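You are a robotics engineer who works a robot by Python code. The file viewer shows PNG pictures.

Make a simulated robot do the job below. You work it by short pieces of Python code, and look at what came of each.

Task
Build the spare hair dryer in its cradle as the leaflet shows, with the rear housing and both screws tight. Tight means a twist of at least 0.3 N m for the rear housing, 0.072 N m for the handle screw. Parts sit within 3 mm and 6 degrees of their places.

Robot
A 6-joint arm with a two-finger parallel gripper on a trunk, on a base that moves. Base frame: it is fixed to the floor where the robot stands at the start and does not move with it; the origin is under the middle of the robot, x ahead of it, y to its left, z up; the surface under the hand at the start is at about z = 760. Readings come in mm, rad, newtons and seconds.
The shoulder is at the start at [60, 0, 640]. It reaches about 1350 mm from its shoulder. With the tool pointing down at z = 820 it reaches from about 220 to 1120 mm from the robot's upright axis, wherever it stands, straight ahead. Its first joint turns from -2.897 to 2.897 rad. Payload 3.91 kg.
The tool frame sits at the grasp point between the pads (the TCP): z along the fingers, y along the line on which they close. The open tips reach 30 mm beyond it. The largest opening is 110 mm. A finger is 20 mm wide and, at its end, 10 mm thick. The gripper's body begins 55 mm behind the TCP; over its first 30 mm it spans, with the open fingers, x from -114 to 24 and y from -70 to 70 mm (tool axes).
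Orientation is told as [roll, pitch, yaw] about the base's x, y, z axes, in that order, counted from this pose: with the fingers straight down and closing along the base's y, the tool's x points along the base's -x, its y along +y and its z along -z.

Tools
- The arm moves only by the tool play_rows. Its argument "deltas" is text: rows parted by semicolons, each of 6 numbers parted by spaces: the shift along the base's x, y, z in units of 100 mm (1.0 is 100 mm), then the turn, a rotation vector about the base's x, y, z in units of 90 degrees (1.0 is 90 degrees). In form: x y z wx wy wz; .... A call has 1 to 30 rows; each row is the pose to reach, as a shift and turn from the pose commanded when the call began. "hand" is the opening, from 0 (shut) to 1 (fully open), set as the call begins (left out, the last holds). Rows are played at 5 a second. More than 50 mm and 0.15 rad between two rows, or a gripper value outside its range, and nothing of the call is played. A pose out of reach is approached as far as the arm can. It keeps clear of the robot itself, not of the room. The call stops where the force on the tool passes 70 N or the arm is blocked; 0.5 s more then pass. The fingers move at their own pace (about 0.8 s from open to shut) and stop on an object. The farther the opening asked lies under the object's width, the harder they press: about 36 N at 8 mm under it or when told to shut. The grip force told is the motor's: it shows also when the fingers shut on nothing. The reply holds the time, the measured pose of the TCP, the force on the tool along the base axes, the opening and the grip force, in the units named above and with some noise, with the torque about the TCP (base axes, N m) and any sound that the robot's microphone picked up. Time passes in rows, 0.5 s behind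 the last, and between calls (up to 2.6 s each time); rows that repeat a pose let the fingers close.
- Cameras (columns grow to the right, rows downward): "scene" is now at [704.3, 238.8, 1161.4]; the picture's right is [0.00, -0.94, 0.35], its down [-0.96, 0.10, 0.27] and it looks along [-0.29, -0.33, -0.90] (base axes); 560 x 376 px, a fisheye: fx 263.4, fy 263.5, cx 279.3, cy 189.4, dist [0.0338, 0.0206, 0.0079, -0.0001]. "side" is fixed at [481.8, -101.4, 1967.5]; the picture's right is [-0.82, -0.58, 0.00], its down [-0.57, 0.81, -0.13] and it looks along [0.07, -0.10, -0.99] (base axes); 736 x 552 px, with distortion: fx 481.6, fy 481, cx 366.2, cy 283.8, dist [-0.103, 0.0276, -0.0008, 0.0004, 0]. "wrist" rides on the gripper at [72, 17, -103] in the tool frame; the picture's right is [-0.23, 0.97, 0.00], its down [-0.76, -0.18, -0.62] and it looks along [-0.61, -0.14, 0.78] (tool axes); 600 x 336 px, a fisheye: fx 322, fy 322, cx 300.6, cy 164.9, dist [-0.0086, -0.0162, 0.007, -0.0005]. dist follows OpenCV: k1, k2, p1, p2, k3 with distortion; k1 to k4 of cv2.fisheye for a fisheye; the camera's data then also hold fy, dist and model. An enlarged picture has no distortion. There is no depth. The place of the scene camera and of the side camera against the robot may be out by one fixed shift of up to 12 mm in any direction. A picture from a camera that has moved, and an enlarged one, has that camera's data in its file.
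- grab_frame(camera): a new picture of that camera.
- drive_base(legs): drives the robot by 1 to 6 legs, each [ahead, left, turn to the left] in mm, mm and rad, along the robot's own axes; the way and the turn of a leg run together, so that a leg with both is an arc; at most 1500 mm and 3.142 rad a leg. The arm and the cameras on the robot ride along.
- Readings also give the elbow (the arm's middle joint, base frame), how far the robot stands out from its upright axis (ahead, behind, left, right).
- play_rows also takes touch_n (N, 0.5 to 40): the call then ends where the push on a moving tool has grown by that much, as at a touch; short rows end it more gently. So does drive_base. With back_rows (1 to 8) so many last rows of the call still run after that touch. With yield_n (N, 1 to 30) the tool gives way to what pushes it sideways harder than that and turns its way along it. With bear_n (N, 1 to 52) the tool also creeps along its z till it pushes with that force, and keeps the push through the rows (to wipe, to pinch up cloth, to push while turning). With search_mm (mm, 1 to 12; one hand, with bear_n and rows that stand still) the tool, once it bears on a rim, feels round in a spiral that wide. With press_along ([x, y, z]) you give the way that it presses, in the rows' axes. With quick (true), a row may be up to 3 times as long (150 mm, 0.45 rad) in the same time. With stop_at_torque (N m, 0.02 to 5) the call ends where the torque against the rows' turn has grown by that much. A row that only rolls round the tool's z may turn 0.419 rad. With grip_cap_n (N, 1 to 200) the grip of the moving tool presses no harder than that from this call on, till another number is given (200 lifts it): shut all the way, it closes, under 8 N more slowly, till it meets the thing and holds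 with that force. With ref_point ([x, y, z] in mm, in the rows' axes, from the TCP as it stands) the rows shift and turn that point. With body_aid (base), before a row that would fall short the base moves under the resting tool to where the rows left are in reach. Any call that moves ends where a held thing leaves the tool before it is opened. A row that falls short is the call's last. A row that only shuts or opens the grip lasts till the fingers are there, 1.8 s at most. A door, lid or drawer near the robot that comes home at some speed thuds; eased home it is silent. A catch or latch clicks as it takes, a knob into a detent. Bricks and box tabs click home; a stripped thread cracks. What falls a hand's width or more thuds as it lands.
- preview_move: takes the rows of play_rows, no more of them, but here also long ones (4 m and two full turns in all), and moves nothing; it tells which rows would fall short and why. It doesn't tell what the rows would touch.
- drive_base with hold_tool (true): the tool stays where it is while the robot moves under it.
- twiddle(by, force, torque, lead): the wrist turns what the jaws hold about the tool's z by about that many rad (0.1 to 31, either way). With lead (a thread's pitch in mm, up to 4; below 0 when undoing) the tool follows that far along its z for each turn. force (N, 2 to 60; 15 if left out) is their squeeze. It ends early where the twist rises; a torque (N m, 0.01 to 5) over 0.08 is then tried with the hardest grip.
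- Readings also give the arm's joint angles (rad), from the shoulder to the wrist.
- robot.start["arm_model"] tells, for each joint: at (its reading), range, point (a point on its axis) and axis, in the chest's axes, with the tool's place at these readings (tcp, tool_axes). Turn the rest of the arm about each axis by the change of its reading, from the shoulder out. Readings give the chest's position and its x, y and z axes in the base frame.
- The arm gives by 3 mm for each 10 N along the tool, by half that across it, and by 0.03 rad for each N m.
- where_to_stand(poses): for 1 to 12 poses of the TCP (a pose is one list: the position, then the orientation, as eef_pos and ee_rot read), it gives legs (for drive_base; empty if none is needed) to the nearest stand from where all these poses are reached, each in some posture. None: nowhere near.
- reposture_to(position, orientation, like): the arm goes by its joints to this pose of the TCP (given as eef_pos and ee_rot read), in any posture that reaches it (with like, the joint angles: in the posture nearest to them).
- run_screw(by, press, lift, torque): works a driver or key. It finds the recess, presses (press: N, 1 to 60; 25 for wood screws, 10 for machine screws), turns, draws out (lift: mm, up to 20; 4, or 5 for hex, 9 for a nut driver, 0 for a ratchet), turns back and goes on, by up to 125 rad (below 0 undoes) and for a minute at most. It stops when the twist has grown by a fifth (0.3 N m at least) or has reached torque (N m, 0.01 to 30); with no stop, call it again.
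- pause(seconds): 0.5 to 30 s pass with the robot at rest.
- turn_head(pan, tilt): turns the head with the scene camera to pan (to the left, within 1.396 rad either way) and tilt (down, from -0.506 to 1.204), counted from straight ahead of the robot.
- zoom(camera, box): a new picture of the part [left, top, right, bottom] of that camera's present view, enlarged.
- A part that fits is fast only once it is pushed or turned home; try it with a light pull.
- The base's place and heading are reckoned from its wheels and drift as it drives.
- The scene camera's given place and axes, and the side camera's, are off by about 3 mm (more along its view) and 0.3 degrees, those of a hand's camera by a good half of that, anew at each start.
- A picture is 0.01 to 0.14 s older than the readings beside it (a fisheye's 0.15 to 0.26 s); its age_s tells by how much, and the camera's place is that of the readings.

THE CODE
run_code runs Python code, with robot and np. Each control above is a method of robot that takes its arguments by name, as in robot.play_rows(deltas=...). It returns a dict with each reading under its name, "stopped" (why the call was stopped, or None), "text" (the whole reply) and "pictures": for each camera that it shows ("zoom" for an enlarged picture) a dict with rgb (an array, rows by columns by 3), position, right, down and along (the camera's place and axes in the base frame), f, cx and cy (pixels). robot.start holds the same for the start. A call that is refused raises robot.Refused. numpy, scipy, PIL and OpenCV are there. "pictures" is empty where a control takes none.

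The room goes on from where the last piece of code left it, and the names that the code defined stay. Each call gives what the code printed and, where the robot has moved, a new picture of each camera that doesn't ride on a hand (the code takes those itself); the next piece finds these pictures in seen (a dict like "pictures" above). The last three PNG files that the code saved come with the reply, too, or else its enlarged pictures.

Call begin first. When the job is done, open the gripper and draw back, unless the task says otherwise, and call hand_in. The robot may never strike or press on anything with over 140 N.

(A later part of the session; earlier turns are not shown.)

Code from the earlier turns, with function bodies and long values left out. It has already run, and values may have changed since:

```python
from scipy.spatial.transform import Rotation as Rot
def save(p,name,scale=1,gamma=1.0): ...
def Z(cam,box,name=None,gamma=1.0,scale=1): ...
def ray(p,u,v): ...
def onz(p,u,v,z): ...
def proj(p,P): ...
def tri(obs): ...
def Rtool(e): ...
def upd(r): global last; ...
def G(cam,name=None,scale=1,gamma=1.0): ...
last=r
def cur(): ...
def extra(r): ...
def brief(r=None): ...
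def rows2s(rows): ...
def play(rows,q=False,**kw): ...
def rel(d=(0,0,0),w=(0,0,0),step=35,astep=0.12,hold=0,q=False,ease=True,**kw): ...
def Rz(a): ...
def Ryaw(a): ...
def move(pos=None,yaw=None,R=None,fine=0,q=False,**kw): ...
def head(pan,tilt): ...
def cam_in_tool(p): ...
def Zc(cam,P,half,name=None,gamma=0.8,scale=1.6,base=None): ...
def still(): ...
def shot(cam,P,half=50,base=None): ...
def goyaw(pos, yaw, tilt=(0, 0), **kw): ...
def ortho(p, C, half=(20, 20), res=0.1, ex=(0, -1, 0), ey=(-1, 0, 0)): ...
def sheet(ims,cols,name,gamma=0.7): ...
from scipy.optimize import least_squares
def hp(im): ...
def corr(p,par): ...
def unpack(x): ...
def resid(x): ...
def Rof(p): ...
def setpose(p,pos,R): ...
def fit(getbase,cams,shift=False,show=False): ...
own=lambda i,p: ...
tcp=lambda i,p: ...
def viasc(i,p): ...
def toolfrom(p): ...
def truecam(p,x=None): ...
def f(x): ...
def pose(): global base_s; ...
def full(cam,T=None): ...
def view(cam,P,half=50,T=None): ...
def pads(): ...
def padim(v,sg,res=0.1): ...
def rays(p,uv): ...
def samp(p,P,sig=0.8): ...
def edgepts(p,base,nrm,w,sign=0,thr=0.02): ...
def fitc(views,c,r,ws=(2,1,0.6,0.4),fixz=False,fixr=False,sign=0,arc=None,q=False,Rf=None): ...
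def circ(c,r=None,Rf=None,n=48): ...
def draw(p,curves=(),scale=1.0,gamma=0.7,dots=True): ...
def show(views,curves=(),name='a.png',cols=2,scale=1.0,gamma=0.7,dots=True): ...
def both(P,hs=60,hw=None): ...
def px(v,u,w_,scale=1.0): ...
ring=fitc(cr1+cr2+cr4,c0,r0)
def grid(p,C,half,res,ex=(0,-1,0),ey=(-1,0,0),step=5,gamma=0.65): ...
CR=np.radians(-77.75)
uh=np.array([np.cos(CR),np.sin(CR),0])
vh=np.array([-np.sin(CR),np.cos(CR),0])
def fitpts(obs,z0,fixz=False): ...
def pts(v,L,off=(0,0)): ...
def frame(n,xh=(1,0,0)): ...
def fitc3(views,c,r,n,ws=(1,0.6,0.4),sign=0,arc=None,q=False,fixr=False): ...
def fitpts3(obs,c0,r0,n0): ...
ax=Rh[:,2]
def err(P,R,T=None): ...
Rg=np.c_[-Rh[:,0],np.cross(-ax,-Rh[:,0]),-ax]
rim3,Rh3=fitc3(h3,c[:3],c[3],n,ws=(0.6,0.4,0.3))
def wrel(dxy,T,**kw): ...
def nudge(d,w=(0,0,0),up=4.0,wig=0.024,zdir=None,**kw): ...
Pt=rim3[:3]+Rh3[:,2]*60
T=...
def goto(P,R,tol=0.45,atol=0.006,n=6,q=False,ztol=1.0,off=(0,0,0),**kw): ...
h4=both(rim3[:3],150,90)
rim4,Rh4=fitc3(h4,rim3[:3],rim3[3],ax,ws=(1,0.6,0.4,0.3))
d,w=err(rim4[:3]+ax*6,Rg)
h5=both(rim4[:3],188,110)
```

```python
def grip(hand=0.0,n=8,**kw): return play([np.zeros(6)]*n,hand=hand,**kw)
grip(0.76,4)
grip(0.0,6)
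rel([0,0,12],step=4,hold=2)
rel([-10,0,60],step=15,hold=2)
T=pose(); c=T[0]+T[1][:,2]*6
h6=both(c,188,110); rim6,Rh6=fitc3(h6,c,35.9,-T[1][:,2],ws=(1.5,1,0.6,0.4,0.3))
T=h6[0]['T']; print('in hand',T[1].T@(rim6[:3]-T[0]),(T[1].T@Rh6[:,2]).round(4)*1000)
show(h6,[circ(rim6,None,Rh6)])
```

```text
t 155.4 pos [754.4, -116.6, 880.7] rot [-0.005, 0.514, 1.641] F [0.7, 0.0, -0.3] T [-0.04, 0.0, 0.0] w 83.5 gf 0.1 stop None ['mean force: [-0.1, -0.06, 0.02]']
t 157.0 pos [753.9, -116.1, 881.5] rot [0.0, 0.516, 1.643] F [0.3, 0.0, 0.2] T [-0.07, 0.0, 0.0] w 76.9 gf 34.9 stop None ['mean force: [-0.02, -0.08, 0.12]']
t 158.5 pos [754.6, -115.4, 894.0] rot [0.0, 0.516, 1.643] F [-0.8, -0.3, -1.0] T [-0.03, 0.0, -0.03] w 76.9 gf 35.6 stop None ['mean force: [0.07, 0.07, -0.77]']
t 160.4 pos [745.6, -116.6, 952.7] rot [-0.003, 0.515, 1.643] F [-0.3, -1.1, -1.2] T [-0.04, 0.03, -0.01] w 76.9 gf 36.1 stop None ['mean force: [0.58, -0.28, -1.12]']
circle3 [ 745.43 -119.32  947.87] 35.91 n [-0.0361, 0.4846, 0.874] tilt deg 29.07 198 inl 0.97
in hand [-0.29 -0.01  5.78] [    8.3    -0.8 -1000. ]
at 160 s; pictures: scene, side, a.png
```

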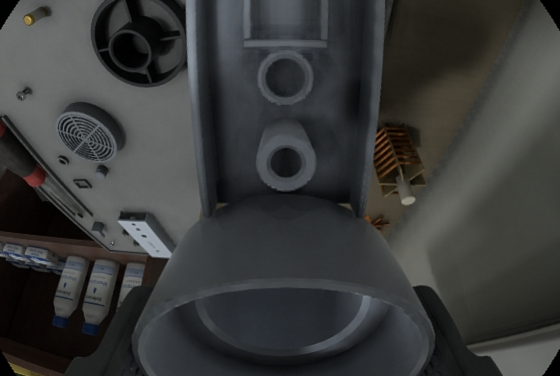

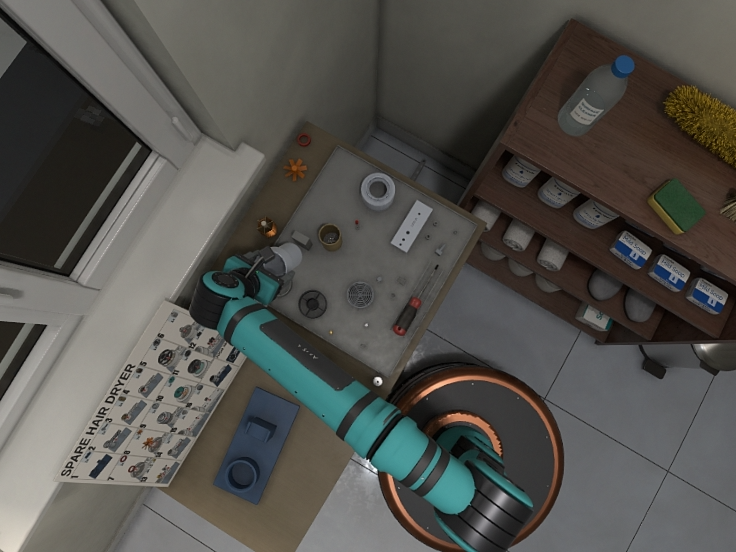

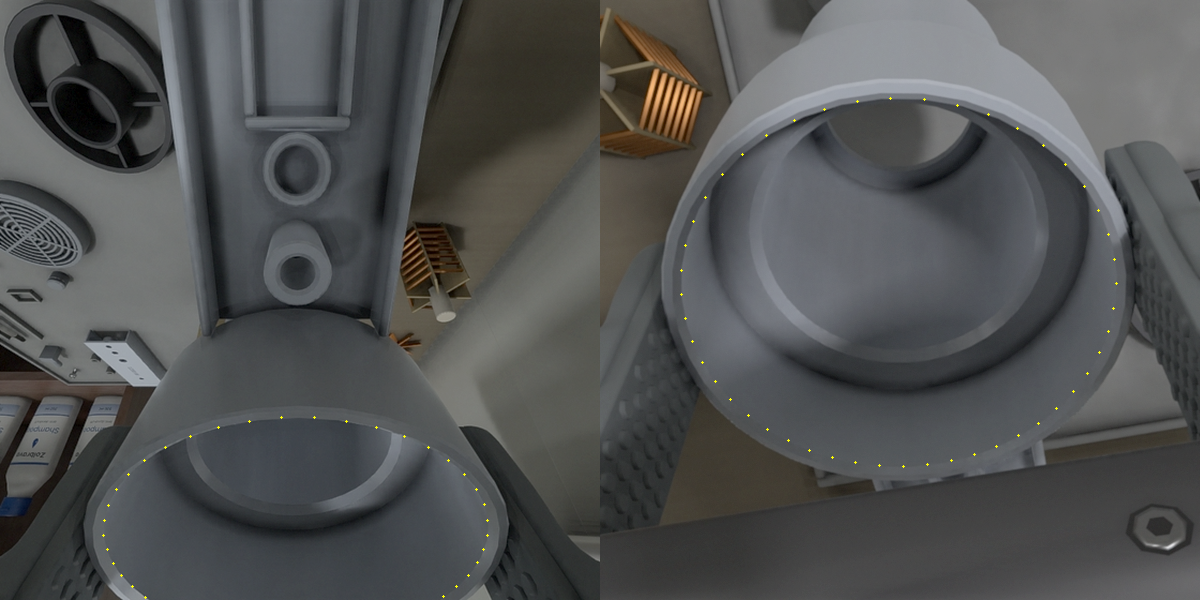

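```python
move([720,-120,1030],step=25,q=True)
move([580,-80,1030],yaw=1.6,step=25,q=True)
goyaw([500,60,1020],0.0,step=25)
goyaw([520,300,1010],CR,step=25)
T=pose(); c=T[0]+T[1][:,2]*6
h6=both(c,188,110); rim6,Rh6=fitc3(h6,c,35.9,-T[1][:,2],ws=(1.5,1,0.6,0.4,0.3))
T=h6[0]['T']; hin=T[1].T@(rim6[:3]-T[0]); nin=T[1].T@Rh6[:,2]; print('in hand',hin,nin.round(4)*1000)
vp=view('scene',T[0]+T[1]@[-60,0,22],60,T)
po=fitc([vp],T[0]+T[1]@[-54.2,0,20],3.2,ws=(1.2,0.6,0.3),fixz=True); print('post',T[1].T@(po[:3]-T[0]))
show(h6+[vp,view('scene',ring[:3],100,T)],[circ(rim6,None,Rh6),circ(ring),circ(po)])
```

```text
t 167.4 pos [499.6, 57.9, 1019.6] rot [0.003, -0.004, 0.009] F [0.1, 0.8, -1.7] T [0.01, 0.0, 0.03] w 77.0 gf 35.4 stop None ['mean force: [-0.09, 0.21, -0.93]']
t 171.1 pos [520.0, 298.9, 1011.3] rot [-0.006, 0.005, -1.361] F [-0.5, 0.2, -0.5] T [0.02, -0.01, 0.01] w 77.0 gf 35.5 stop None ['mean force: [0.27, 0.02, -1.04]']
circle3 [ 519.75  298.82 1004.47] 35.92 n [0.007, 0.004, 1.0] tilt deg 0.46 210 inl 0.93
in hand [-0.4   0.03  5.83] [    7.4    -0.3 -1000. ]
circle [531.26 247.12 990.04   3.31] n 110 inl 0.7 med 0.069
post [-53.43   0.56  20.  ]
at 171 s; pictures: scene, side, a.png
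```

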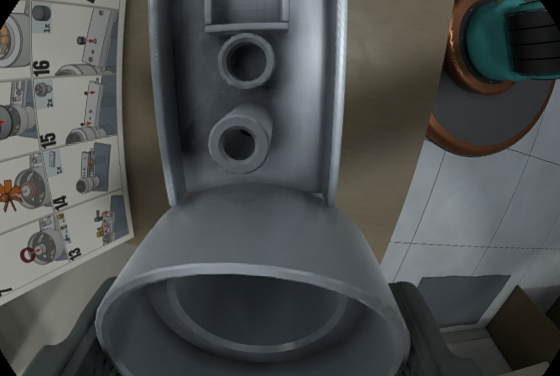

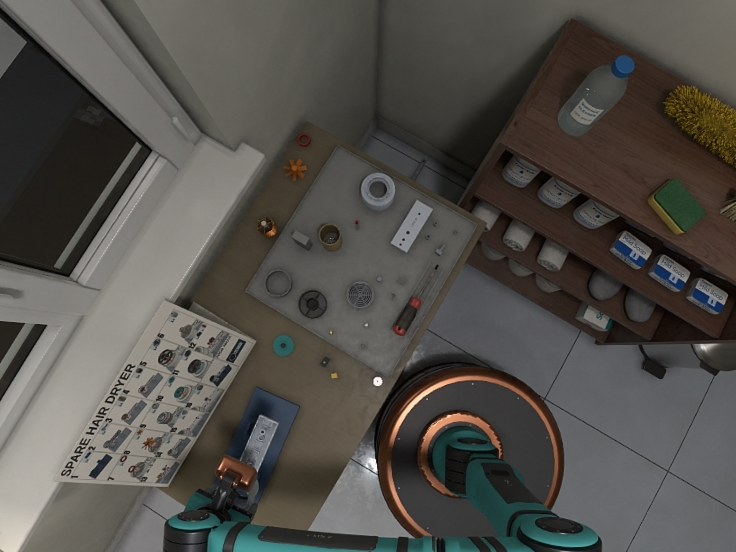

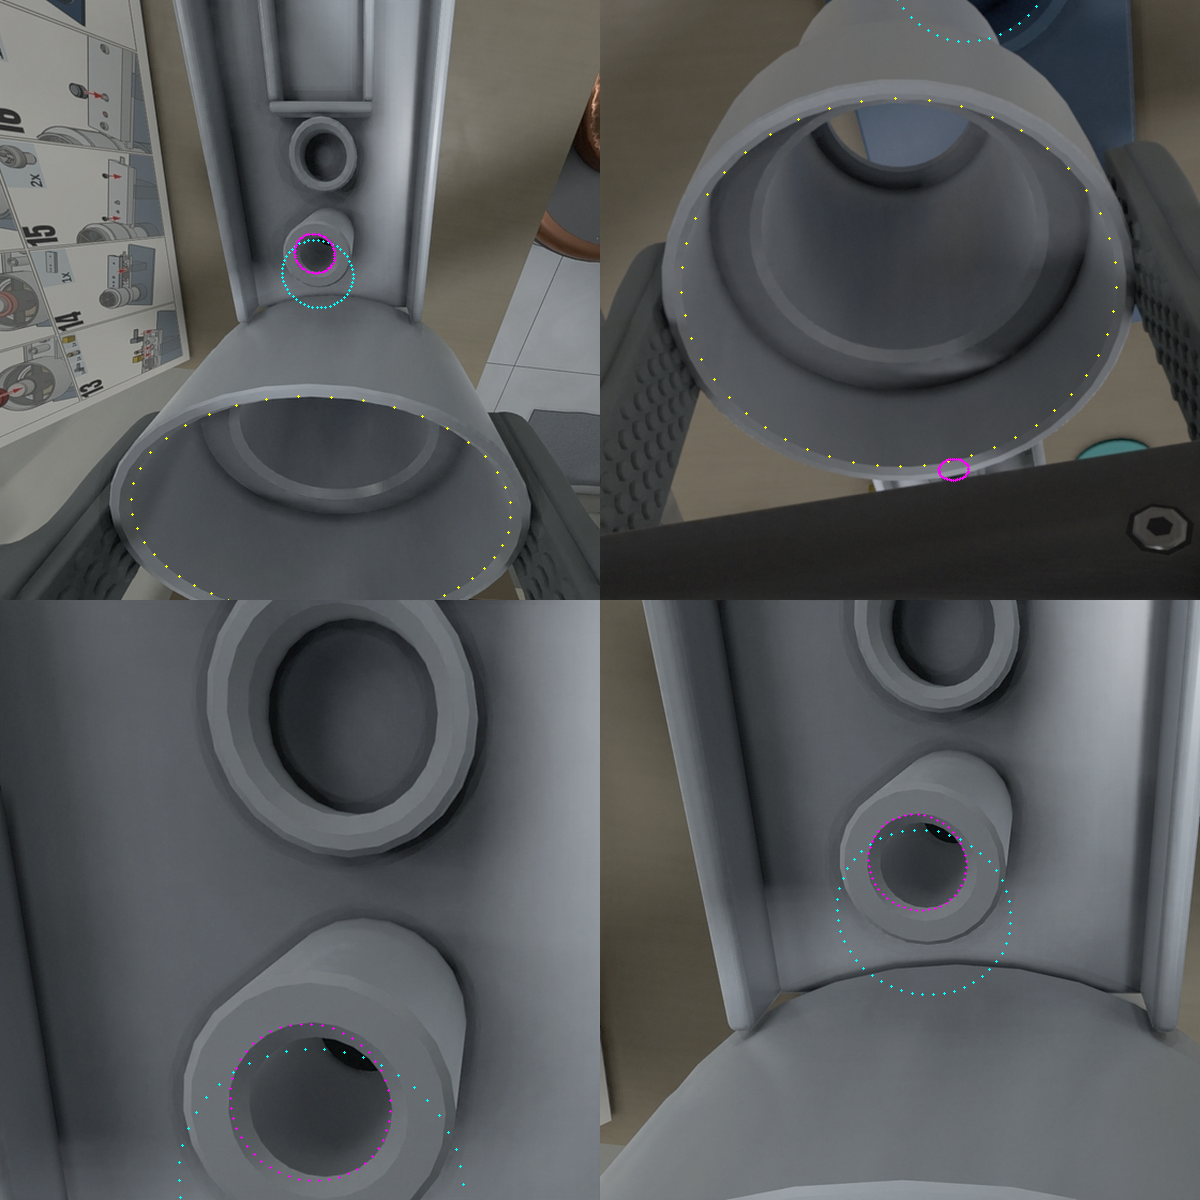

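```python
v=h6[0];P,R=v['T']
def fitline(views,A,B,nrm,w=1.5,sign=0,n=60,q=False):
    "edge near segment A-B, sought along nrm, in the plane they span"
    A=np.array(A,float);B=np.array(B,float);nrm=np.array(nrm,float);e=(B-A)/np.linalg.norm(B-A);nz=np.cross(e,nrm);out=[]
    for p in views:
        base=A+np.linspace(0,1,n)[:,None]*(B-A); uv,wt=edgepts(p,base,np.tile(nrm,(n,1)),w,sign)
        if not len(uv): continue
        d=rays(p,uv);X=p['position']+d*(((A-p['position'])@nz)/(d@nz))[:,None]; out.append(np.c_[(X-A)@e,(X-A)@nrm])
    D=np.vstack(out); L=np.linalg.norm(B-A)
    so=least_squares(lambda y:y[0]+(y[1]-y[0])*D[:,0]/L-D[:,1],[np.median(D[:,1])]*2,loss='cauchy',f_scale=0.1)
    if not q: print('line offs',so.x.round(2),'n',len(D),'inl',(abs(so.fun)<0.15).mean().round(2))
    return A+nrm*so.x[0],B+nrm*so.x[1]
for sg in (-1,1):
    A,B=fitline([v],P+R@[-45,sg*21,30.5],P+R@[-92,sg*21,30.5],R[:,1]*sg,1.5); print(R.T@(A-P),R.T@(B-P))
save(grid(v,P+R@[-65,0,30.5],(30,35),0.08,R[:,1],R[:,0]),'a.png')
```

```text
line offs [-0.23 -0.19] n 56 inl 1.0
[-45.   -20.77  30.5 ] [-92.   -20.81  30.5 ]
line offs [-0.15  0.04] n 56 inl 1.0
[-45.    20.85  30.5 ] [-92.    21.04  30.5 ]
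at 171 s; pictures: a.png
```

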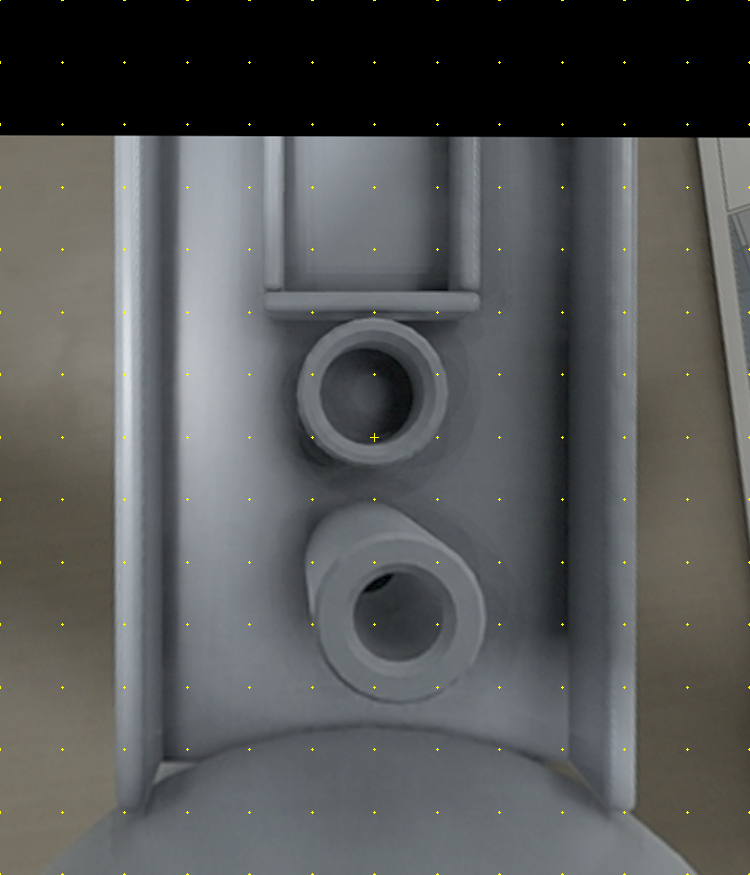

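```python
def align(nin,yaw):
    "tool orientation that makes the in-hand axis nin point up"
    R=Ryaw(yaw); n=R@nin; n/=np.linalg.norm(n); a=np.cross(n,[0,0,1.]); return Rot.from_rotvec(a).as_matrix()@R
Rp=align(nin,CR)
move([ring[0]+25,ring[1]-10,965],R=Rp,step=15,hold=2)
vv=both(ring[:3],100,80)
rr_=fitc(vv[1:],ring[:3],ring[3],ws=(1.5,0.8,0.4),fixz=True,fixr=True)
show(vv,[circ(ring),circ(rr_)])
```

```text
t 173.0 pos [569.3, 308.4, 963.5] rot [0.001, 0.006, -1.36] F [0.1, -0.1, -0.9] T [0.04, 0.03, -0.04] w 77.0 gf 35.4 stop None ['mean force: [0.12, -0.27, -0.81]']
circle [544.96 318.23 807.48  30.29] n 103 inl 0.78 med 0.07
at 173 s; pictures: scene, side, a.png
```

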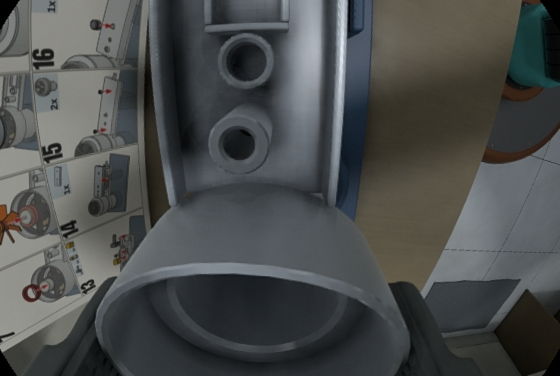

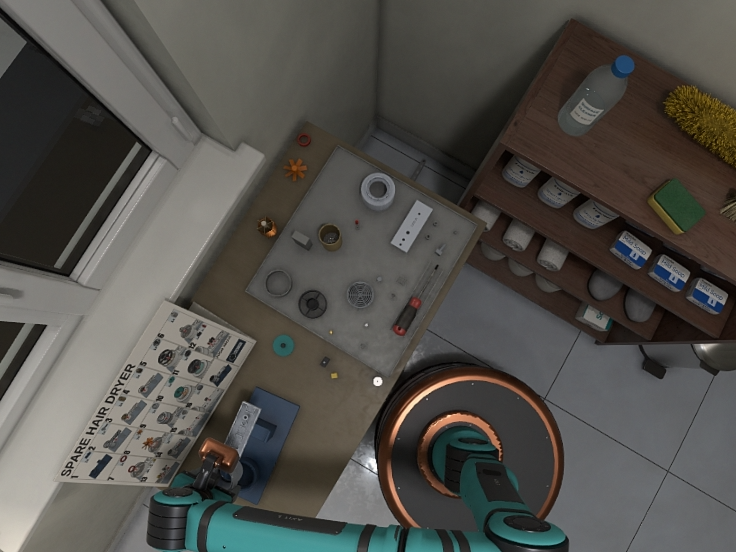

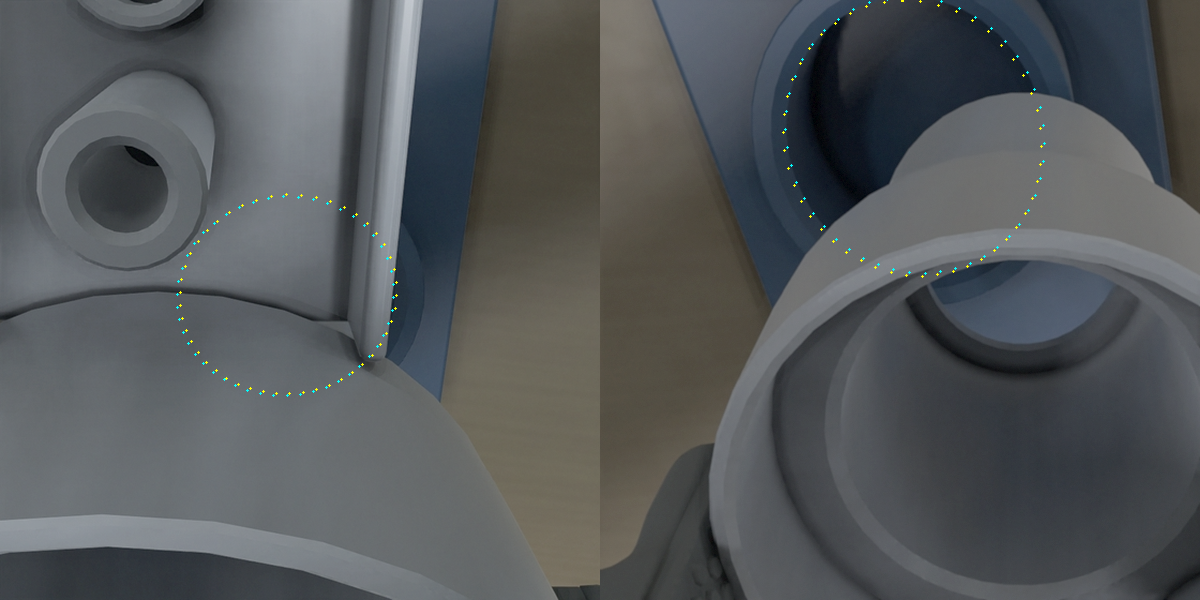

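```python
CX=np.array([544.8,318.05])
offb=hin-nin*110
goto([CX[0],CX[1],822],Rp,off=offb)
def down(dz,touch=5,step=3,**kw):
    r=rel([0,0,-dz],step=step,ease=False,touch_n=touch,**kw); return r
down(30,5)
down(32,8,step=2)
T=pose();print('rim',T[0]+T[1]@hin)
```

```text
goto 3 err [-0.2   0.2   0.54] [-0.6  0.7 -3.4] F [0.5, -0.9, -1.3]
t 178.9 pos [543.9, 318.1, 907.8] rot [0.002, 0.008, -1.351] F [-0.5, -0.1, -1.4] T [0.0, -0.01, 0.0] w 77.0 gf 35.0 stop None []
t 182.2 pos [543.6, 318.5, 887.3] rot [0.002, 0.006, -1.351] F [0.1, 1.2, -1.7] T [-0.02, 0.01, 0.0] w 77.0 gf 35.4 stop stopped in row 14: the force on the tool changed by as much as was asked; the commanded pose now lies on the row's line, as far along as the tool got ["stopped in row 14: the force on the tool changed by as much as was asked; the commanded pose now lies on the row's line, as far along as the tool got"]
rim [544.12 317.88 881.26]
at 182 s; pictures: scene, side
```

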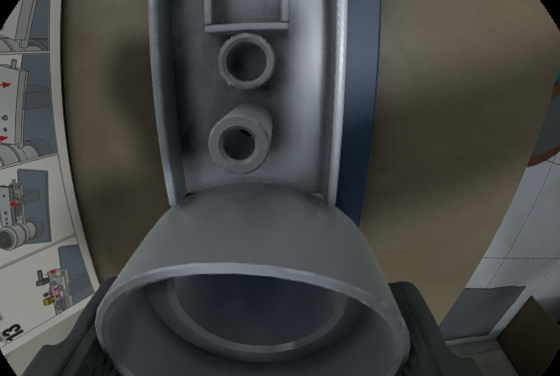

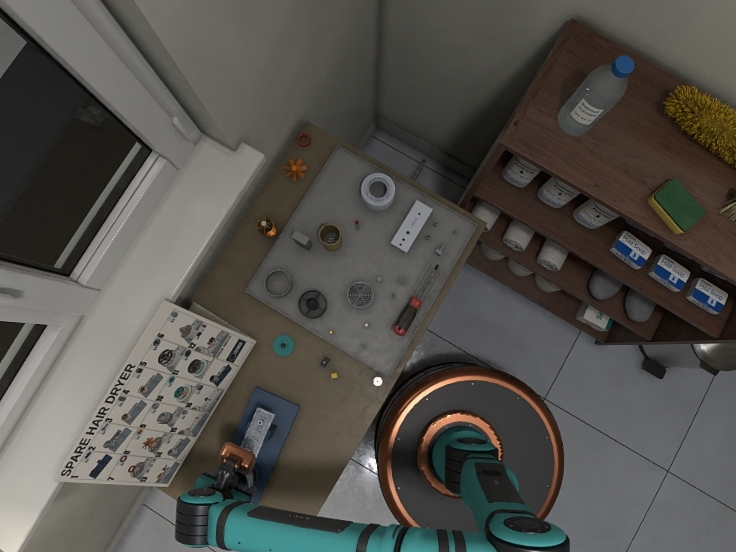

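```python
def feel(n,dz=1.05,fmax=10):
    for i in range(n):
        r=play([[0,0,-dz,0,0,0]]*4,q=True); mf=r.get('mean force',r['wrist_force'])
        print(r['eef_pos'],mf,r['torque'],extra(r)[1:],r['stopped'])
        if mf[2]>fmax or r['stopped']: break
feel(4,fmax=6)
T=pose();print('rim',T[0]+T[1]@hin)
Zc('side',[570,200,850],25,'a.png',0.7,1.3)
```

```text
[543.7, 318.2, 887.2] [0.03, 0.31, 2.96] [0.0, 0.08, 0.04] [] None
[543.7, 318.2, 887.2] [-0.45, 0.73, 5.98] [-0.31, -0.05, -0.13] [] None
[543.7, 318.2, 887.2] [0.5, -1.99, 8.49] [0.03, 0.04, 0.01] [] None
rim [544.2  317.59 881.08]
at 185 s; pictures: scene, side, a.png
```

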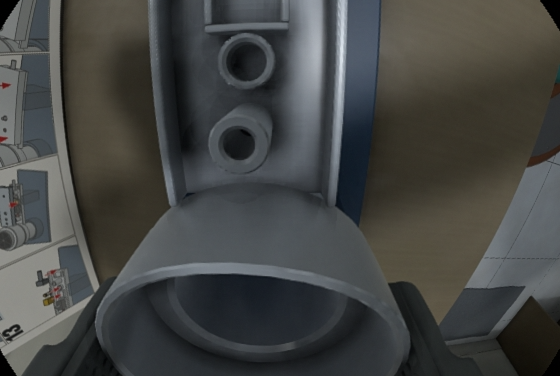

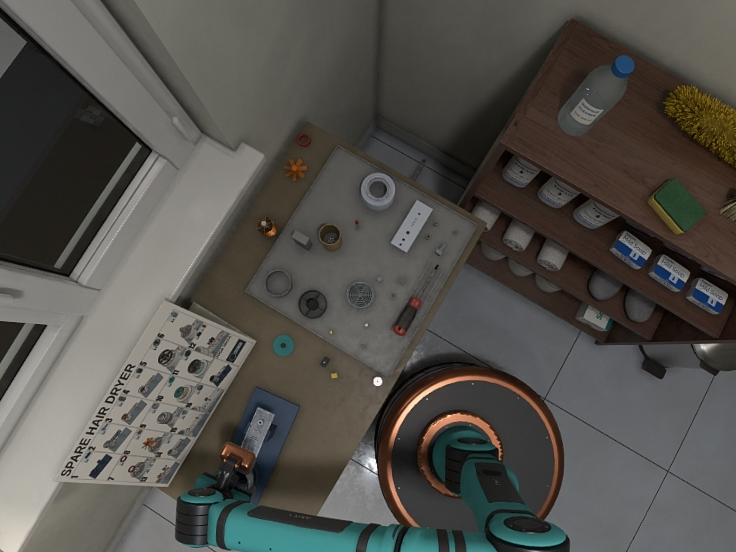

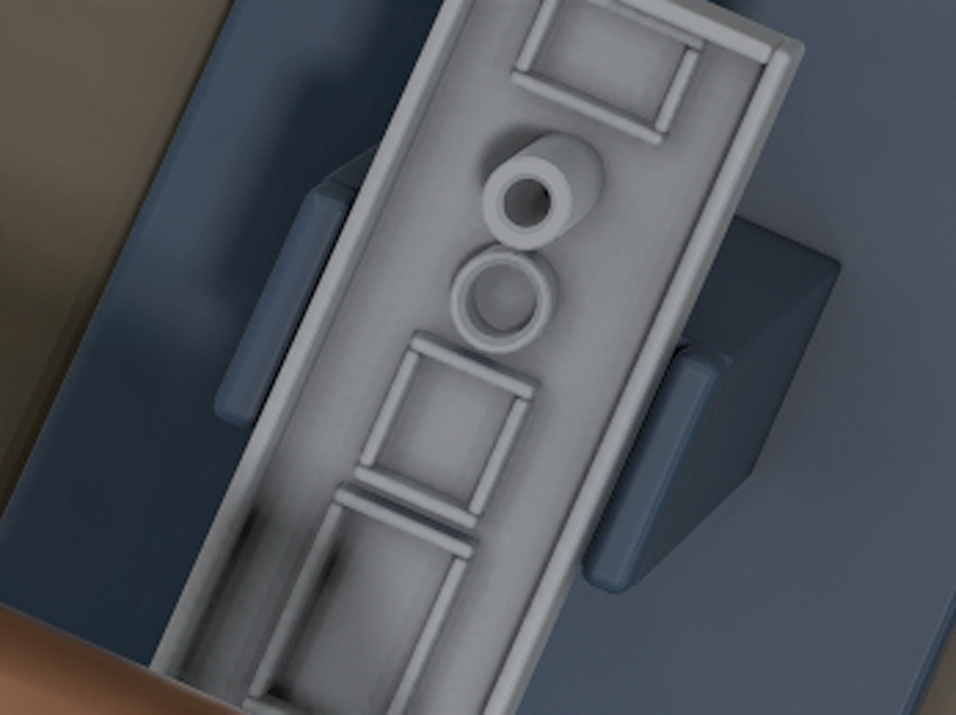

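```python
rel([0,0,2],q=True,hold=1)
grip(0.9,5)
rel([0,0,55],step=12,hold=2)
A0=np.array([544.3,317.8,881.1])
hA=both(A0,150,90); rimA,RA=fitc3(hA,A0,35.9,[0,0,1],ws=(1.5,1,0.6,0.4,0.3))
move(np.r_[(A0+uh*75)[:2],950],yaw=CR,hold=2)
hB=both(A0+uh*120-[0,0,25],110,90)
show(hA+hB,[circ(rimA,None,RA)])
```

```text
t 187.1 pos [543.7, 318.9, 886.9] rot [0.0, 0.008, -1.353] F [-0.6, 0.0, 0.9] T [-0.01, 0.0, -0.02] w 99.2 gf 0.0 stop None ['mean force: [-0.24, 0.16, -0.24]']
t 189.0 pos [544.2, 319.4, 939.8] rot [0.0, 0.008, -1.353] F [-0.7, 0.3, 0.7] T [0.01, -0.01, 0.0] w 99.2 gf 0.1 stop None ['mean force: [0.33, -0.03, 0.12]']
circle3 [544.59 317.78 881.77] 35.92 n [-0.0003, -0.0008, 1.0] tilt deg 0.05 240 inl 0.92
t 190.5 pos [561.4, 244.1, 950.1] rot [-0.001, 0.002, -1.36] F [0.2, 0.8, 0.2] T [0.0, -0.03, 0.01] w 99.2 gf 0.1 stop None ['mean force: [-0.08, -0.13, 0.51]']
at 191 s; pictures: scene, side, a.png
```

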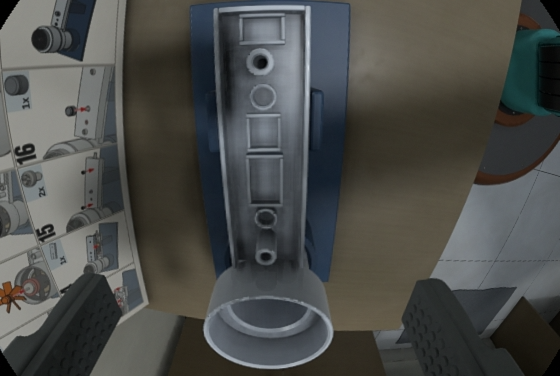

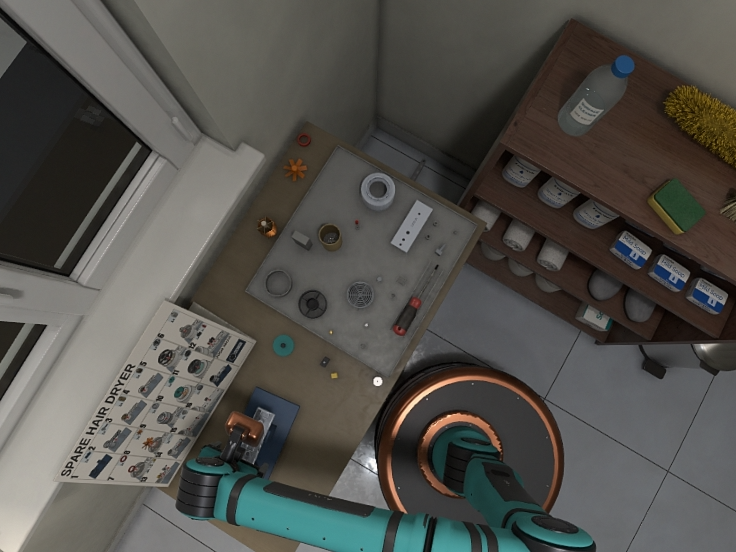

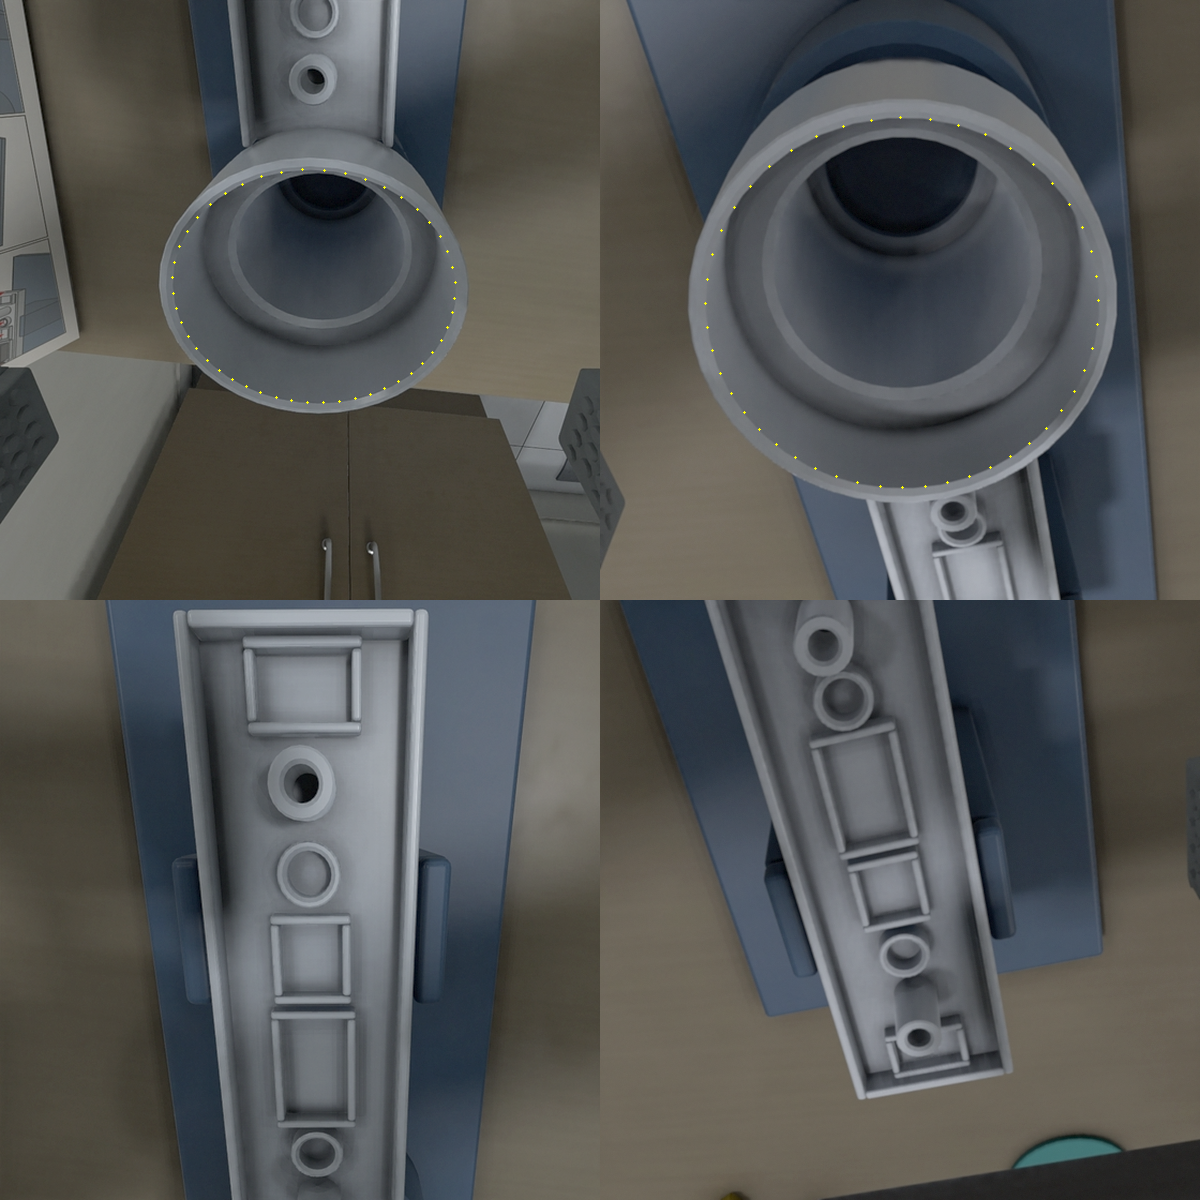

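```python
AX=rimA[:3].copy()
def H(X): d=np.array(X[:3])-AX; return np.array([d@uh,d@vh,X[2]])
def Hw(u,v,z): return np.r_[(AX+u*uh+v*vh)[:2],z]
c,_=tri([px(hB[0],300,185),px(hB[1],318,438)]); post2=fitc(hB,c,5.5,ws=(0.8,0.5,0.3)); print('post2',H(post2))
c,_=tri([px(hB[0],308,274),px(hB[1],305,355)]); sockF=fitc(hB,c,6.3,ws=(0.6,0.4,0.3),arc='far'); print('fuse',H(sockF))
c,_=tri([px(hB[0],317,554),px(hB[1],245,103)]); sockL=fitc(hB,c,5.8,ws=(0.6,0.4,0.3),arc='far'); print('lamp',H(sockL))
c,_=tri([px(hA[0],312,80),px(hB[1],224,45),px(hA[1],354,512)]); post1=fitc(hB[1:]+hA,c,5.5,ws=(0.8,0.5,0.3)); print('post1',H(post1))
for nm,a_,b_ in [('sw',(279,523),(211,143)),('sw',(273,415),(246,254)),('end',(175,12),(262,497)),('end',(427,11),(411,473))]:
    print(nm,H(tri([px(hB[0],*a_),px(hB[1],*b_)])[0]))
save(np.vstack([grid(v,Hw(115,0,852),(65,23),0.1,uh,-vh) for v in hB]),'a.png')
move([None,None,1010],q=True)
goyaw([660,-260,950],0)
tb=both([705,-268,835],70,60); show(tb,name='b.png')
```

```text
circle [576.05 173.99 867.81   5.51] n 239 inl 0.87 med 0.041
post2 [147.19   0.23 867.81]
circle [572.91 188.55 854.09   6.08] n 128 inl 0.92 med 0.037
fuse [132.29   0.25 854.09]
circle [559.39 250.09 854.17   6.07] n 128 inl 0.98 med 0.036
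lamp [ 69.29   0.1  854.17]
circle [556.13 265.56 868.01   5.52] n 342 inl 0.65 med 0.106
post1 [ 53.48   0.2  868.01]
sw [ 77.2    0.11 857.68]
sw [102.95   0.67 858.4 ]
end [152.82  -1.2  894.06]
end [162.31   1.34 876.77]
t 195.9 pos [658.7, -259.9, 950.4] rot [0.004, -0.002, 0.004] F [1.0, 0.8, -0.2] T [0.03, -0.03, 0.02] w 99.2 gf 0.0 stop None ['mean force: [0.02, -0.12, -0.16]']
at 196 s; pictures: scene, side, a.png, b.png
```

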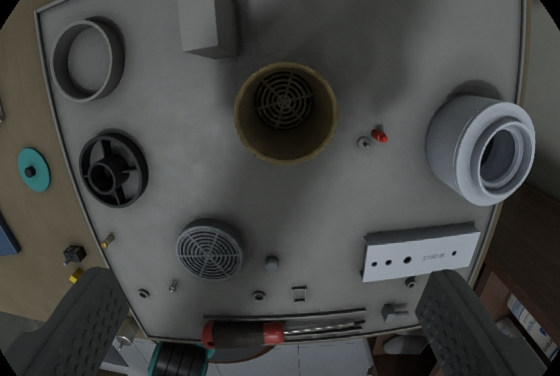

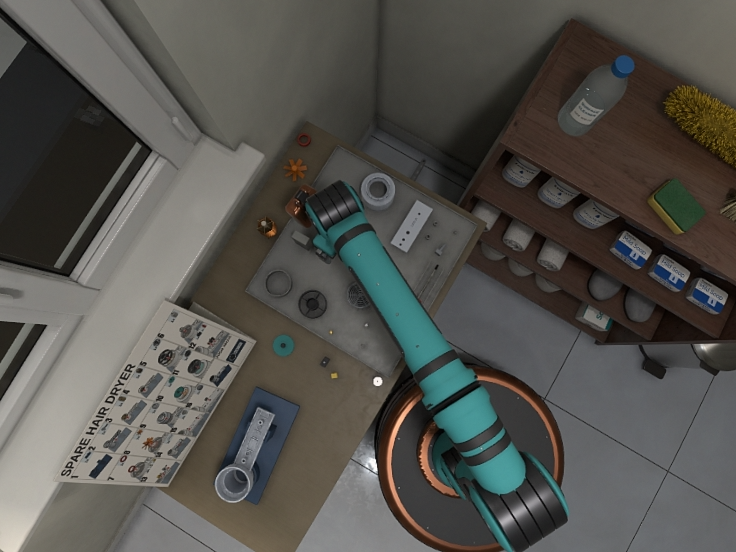

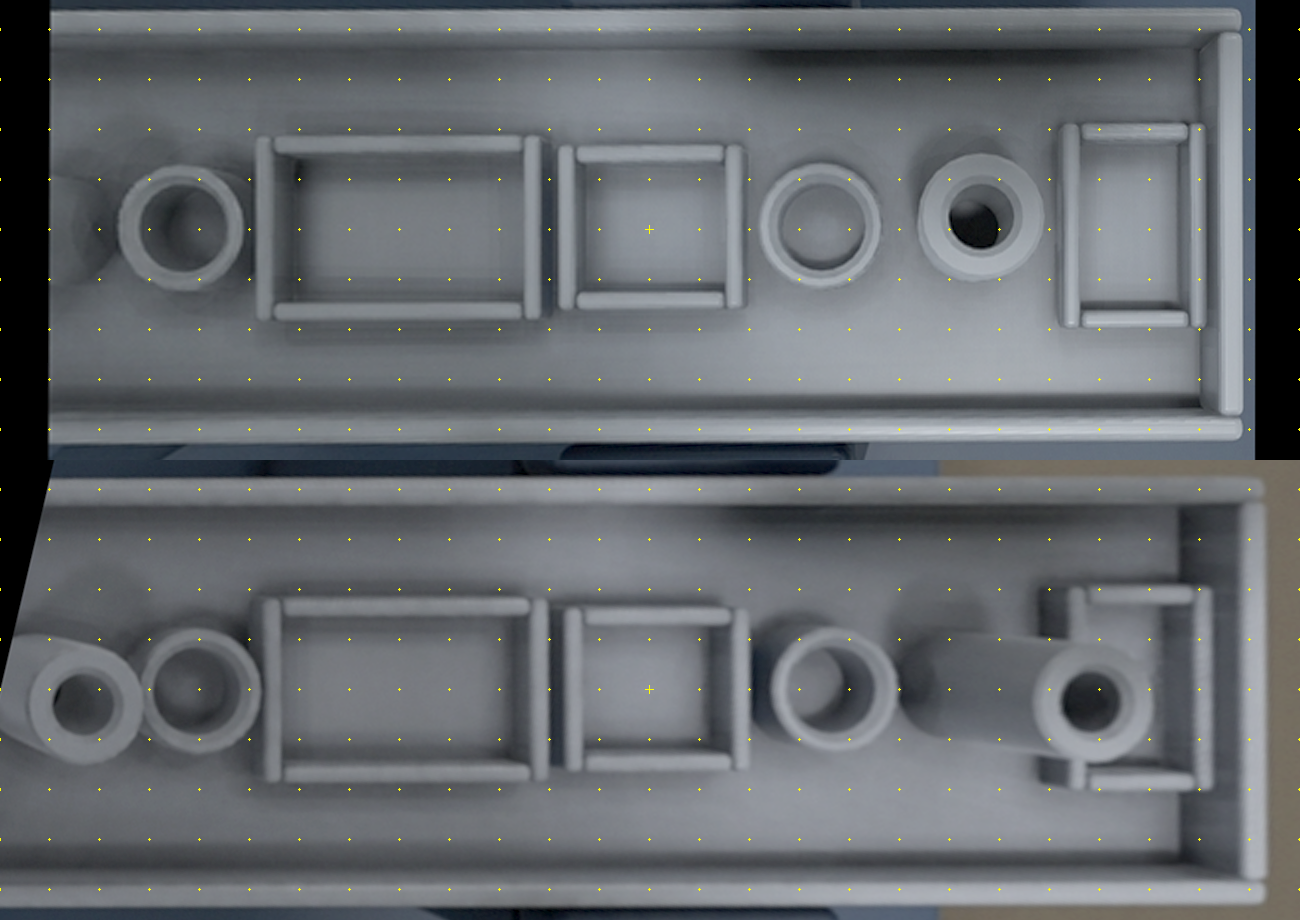

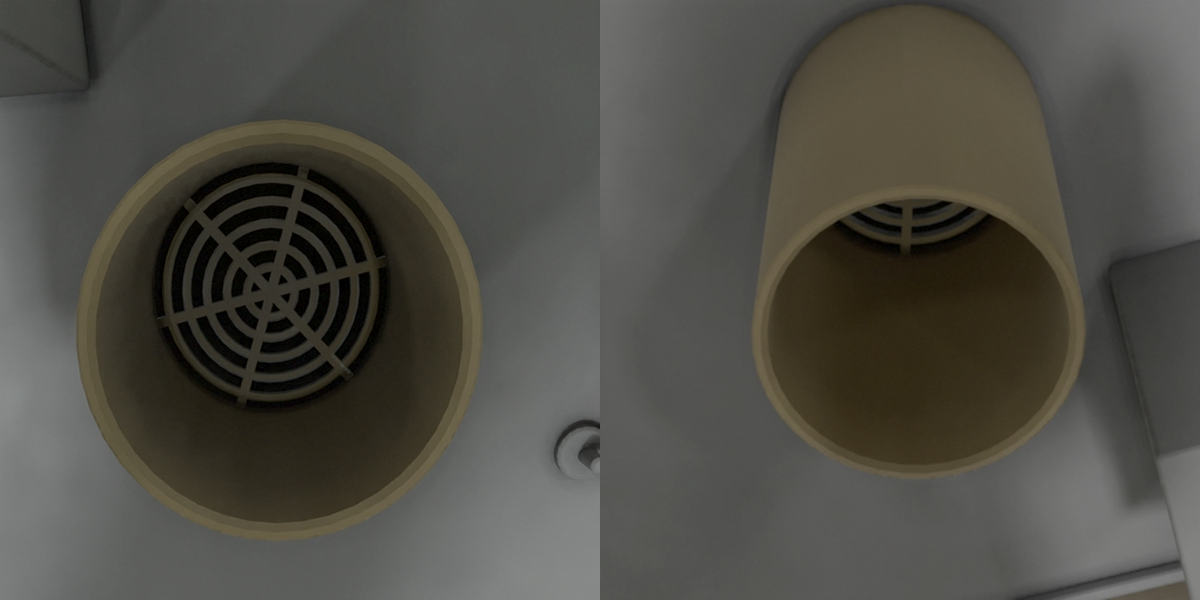

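```python
c=fitpts(pts(tb[0],[(78,335),(482,330),(280,120),(280,541)])+pts(tb[1],[(753,330),(1085,335),(918,478)],(600,0)),835)
tube,Rt_=fitc3(tb,c[:3],c[3],[0,0,1],ws=(0.8,0.5,0.3),arc='far')
tin=fitc(tb,tube[:3]-[0,0,1],tube[3]-2.1,ws=(0.6,0.4,0.3),arc='far')
tbot=fitc(tb[1:],[tube[0],tube[1],765],tube[3],ws=(2,1,.5),arc=lambda p,X,n:n[:,0]<-0.5,fixr=True)
for z in (762,764,766,768): print(z,proj(tb[1],[tube[0]-tube[3],tube[1],z]))
show(tb,[circ(tube),circ(tin),circ([tube[0],tube[1],765,tube[3]])])
```

```text
pts [ 704.26 -265.27  846.46   25.72] 0.43
circle3 [ 704.49 -265.61  846.5 ] 25.82 n [0.0228, -0.0231, 0.9995] tilt deg 1.86 126 inl 0.81
circle [ 704.41 -265.37  844.93   23.79] n 125 inl 0.69 med 0.078
circle [ 703.47 -264.63  770.45   25.82] n 40 inl 0.6 med 0.129
762 [278.64   0.87]
764 [278.62   4.36]
766 [278.59   7.88]
768 [278.57  11.45]
at 196 s; pictures: a.png
```

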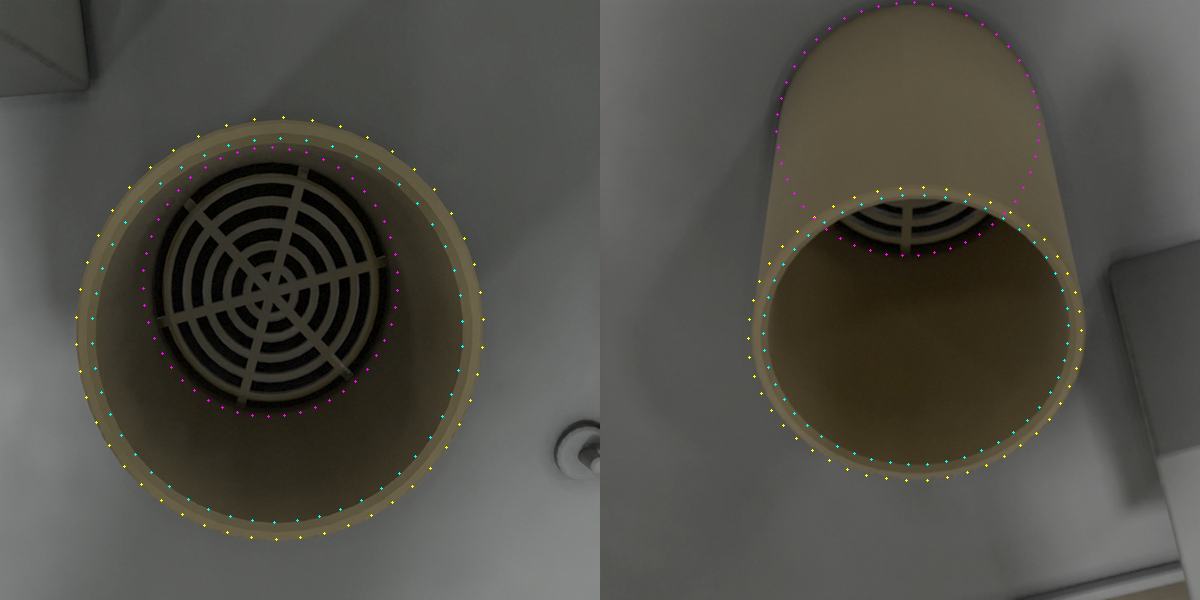

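```python
tube=fitc(tb,[704.3,-265.3,846],25.5,ws=(0.5,0.4,0.3)); tin=fitc(tb,[704.3,-265.3,845],23.3,ws=(0.5,0.4,0.3))
grip(0.2,5)
P,R=T=pose()
va=view('scene',P+R@[-10,0,12],150,T); vb=view('wrist',P+R@[10,0,0],120,T)
save(np.hstack([grid(va,P+R@[-10,0,5],(32,32),0.1,R[:,1],R[:,2]),grid(vb,P+R@[10,0,5],(32,32),0.1,R[:,1],R[:,2])]),'a.png')
```

```text
circle [ 704.3  -265.46  846.23   25.84] n 234 inl 0.74 med 0.061
circle [ 704.34 -265.09  845.56   23.42] n 224 inl 0.66 med 0.067
t 197.5 pos [660.8, -260.2, 950.8] rot [0.006, 0.0, 0.004] F [0.1, 0.3, -0.2] T [-0.01, 0.02, 0.0] w 22.3 gf 0.0 stop None ['mean force: [-0.04, 0.02, -0.08]']
at 198 s; pictures: scene, side, a.png
```

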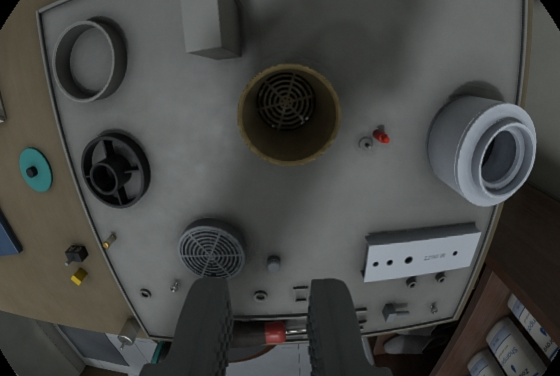

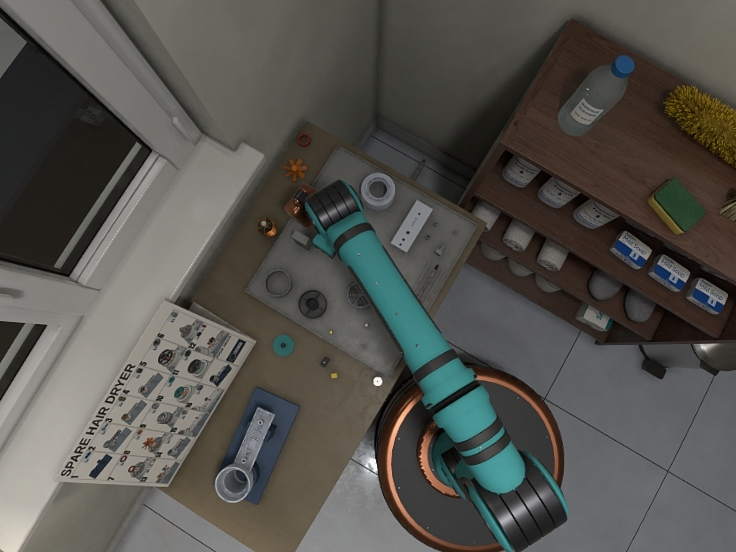

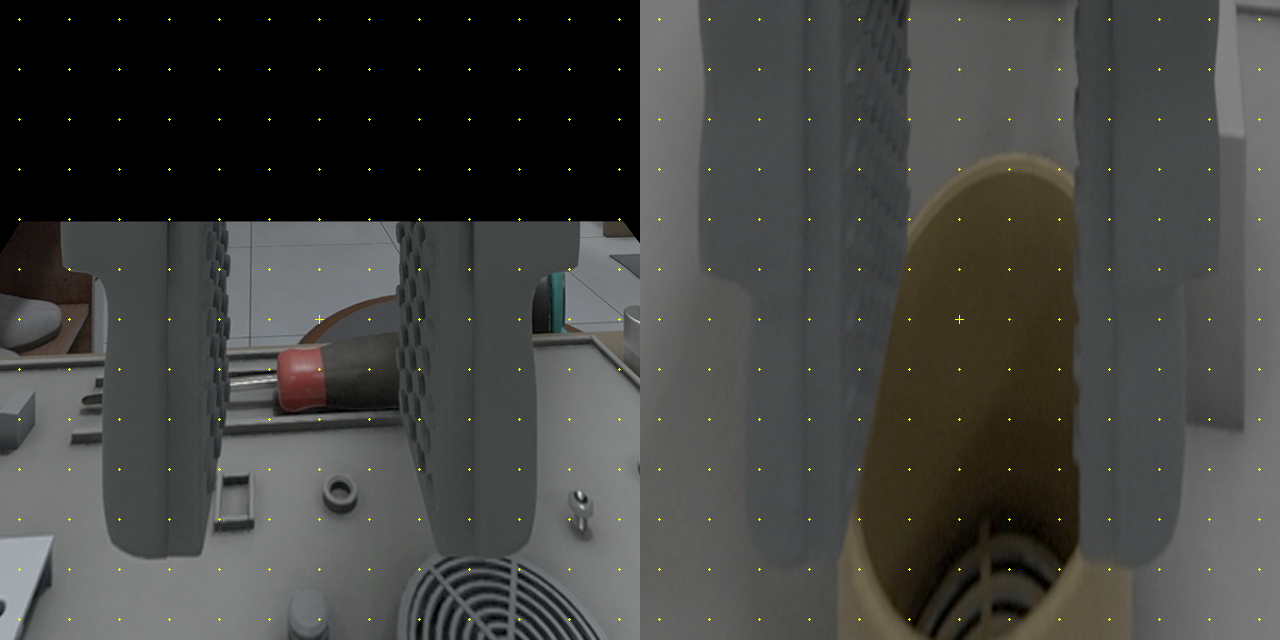

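```python
grip(0.08,4,q=True)
TB=np.array([704.3,-265.3,846.2])
move(TB+[0,0,50],yaw=0,step=15,q=True)
tb=both(TB,110,70); t2=fitc(tb,TB,25.7,ws=(0.8,0.5,0.3)); TB=t2[:3]
goto(TB+[0,0,38],0)
down(30,4)
for h in (0.17,0.21,0.245): grip(h,4)
```

```text
circle [ 704.22 -265.44  846.08   25.39] n 224 inl 0.68 med 0.094
  goto 4 err [-0.01  0.1   0.47] [ 4.3 -0.4  0.7] F [0.2, -0.6, -0.5]
t 207.3 pos [703.3, -264.3, 854.8] rot [-0.003, -0.001, -0.001] F [-0.2, -0.1, 0.2] T [0.01, 0.01, 0.0] w 9.1 gf 0.1 stop None []
t 208.4 pos [703.2, -264.2, 854.3] rot [-0.003, 0.001, -0.001] F [-0.6, 0.7, 0.7] T [-0.02, 0.0, -0.01] w 18.9 gf 0.0 stop None ['mean force: [-0.16, 0.14, -0.09]']
t 209.6 pos [703.1, -266.2, 853.2] rot [-0.002, 0.003, -0.002] F [0.0, -0.1, 0.5] T [0.0, 0.02, -0.02] w 22.9 gf 0.1 stop None ['mean force: [-0.12, 0.08, 0.06]']
t 210.8 pos [703.0, -266.0, 853.7] rot [0.0, 0.003, -0.002] F [0.6, 0.6, 0.5] T [-0.03, -0.02, 0.01] w 24.3 gf 0.1 stop None ['mean force: [0.02, -0.13, -0.12]']
at 211 s; pictures: scene, side, 402_zoom.png, 403_zoom.png
```

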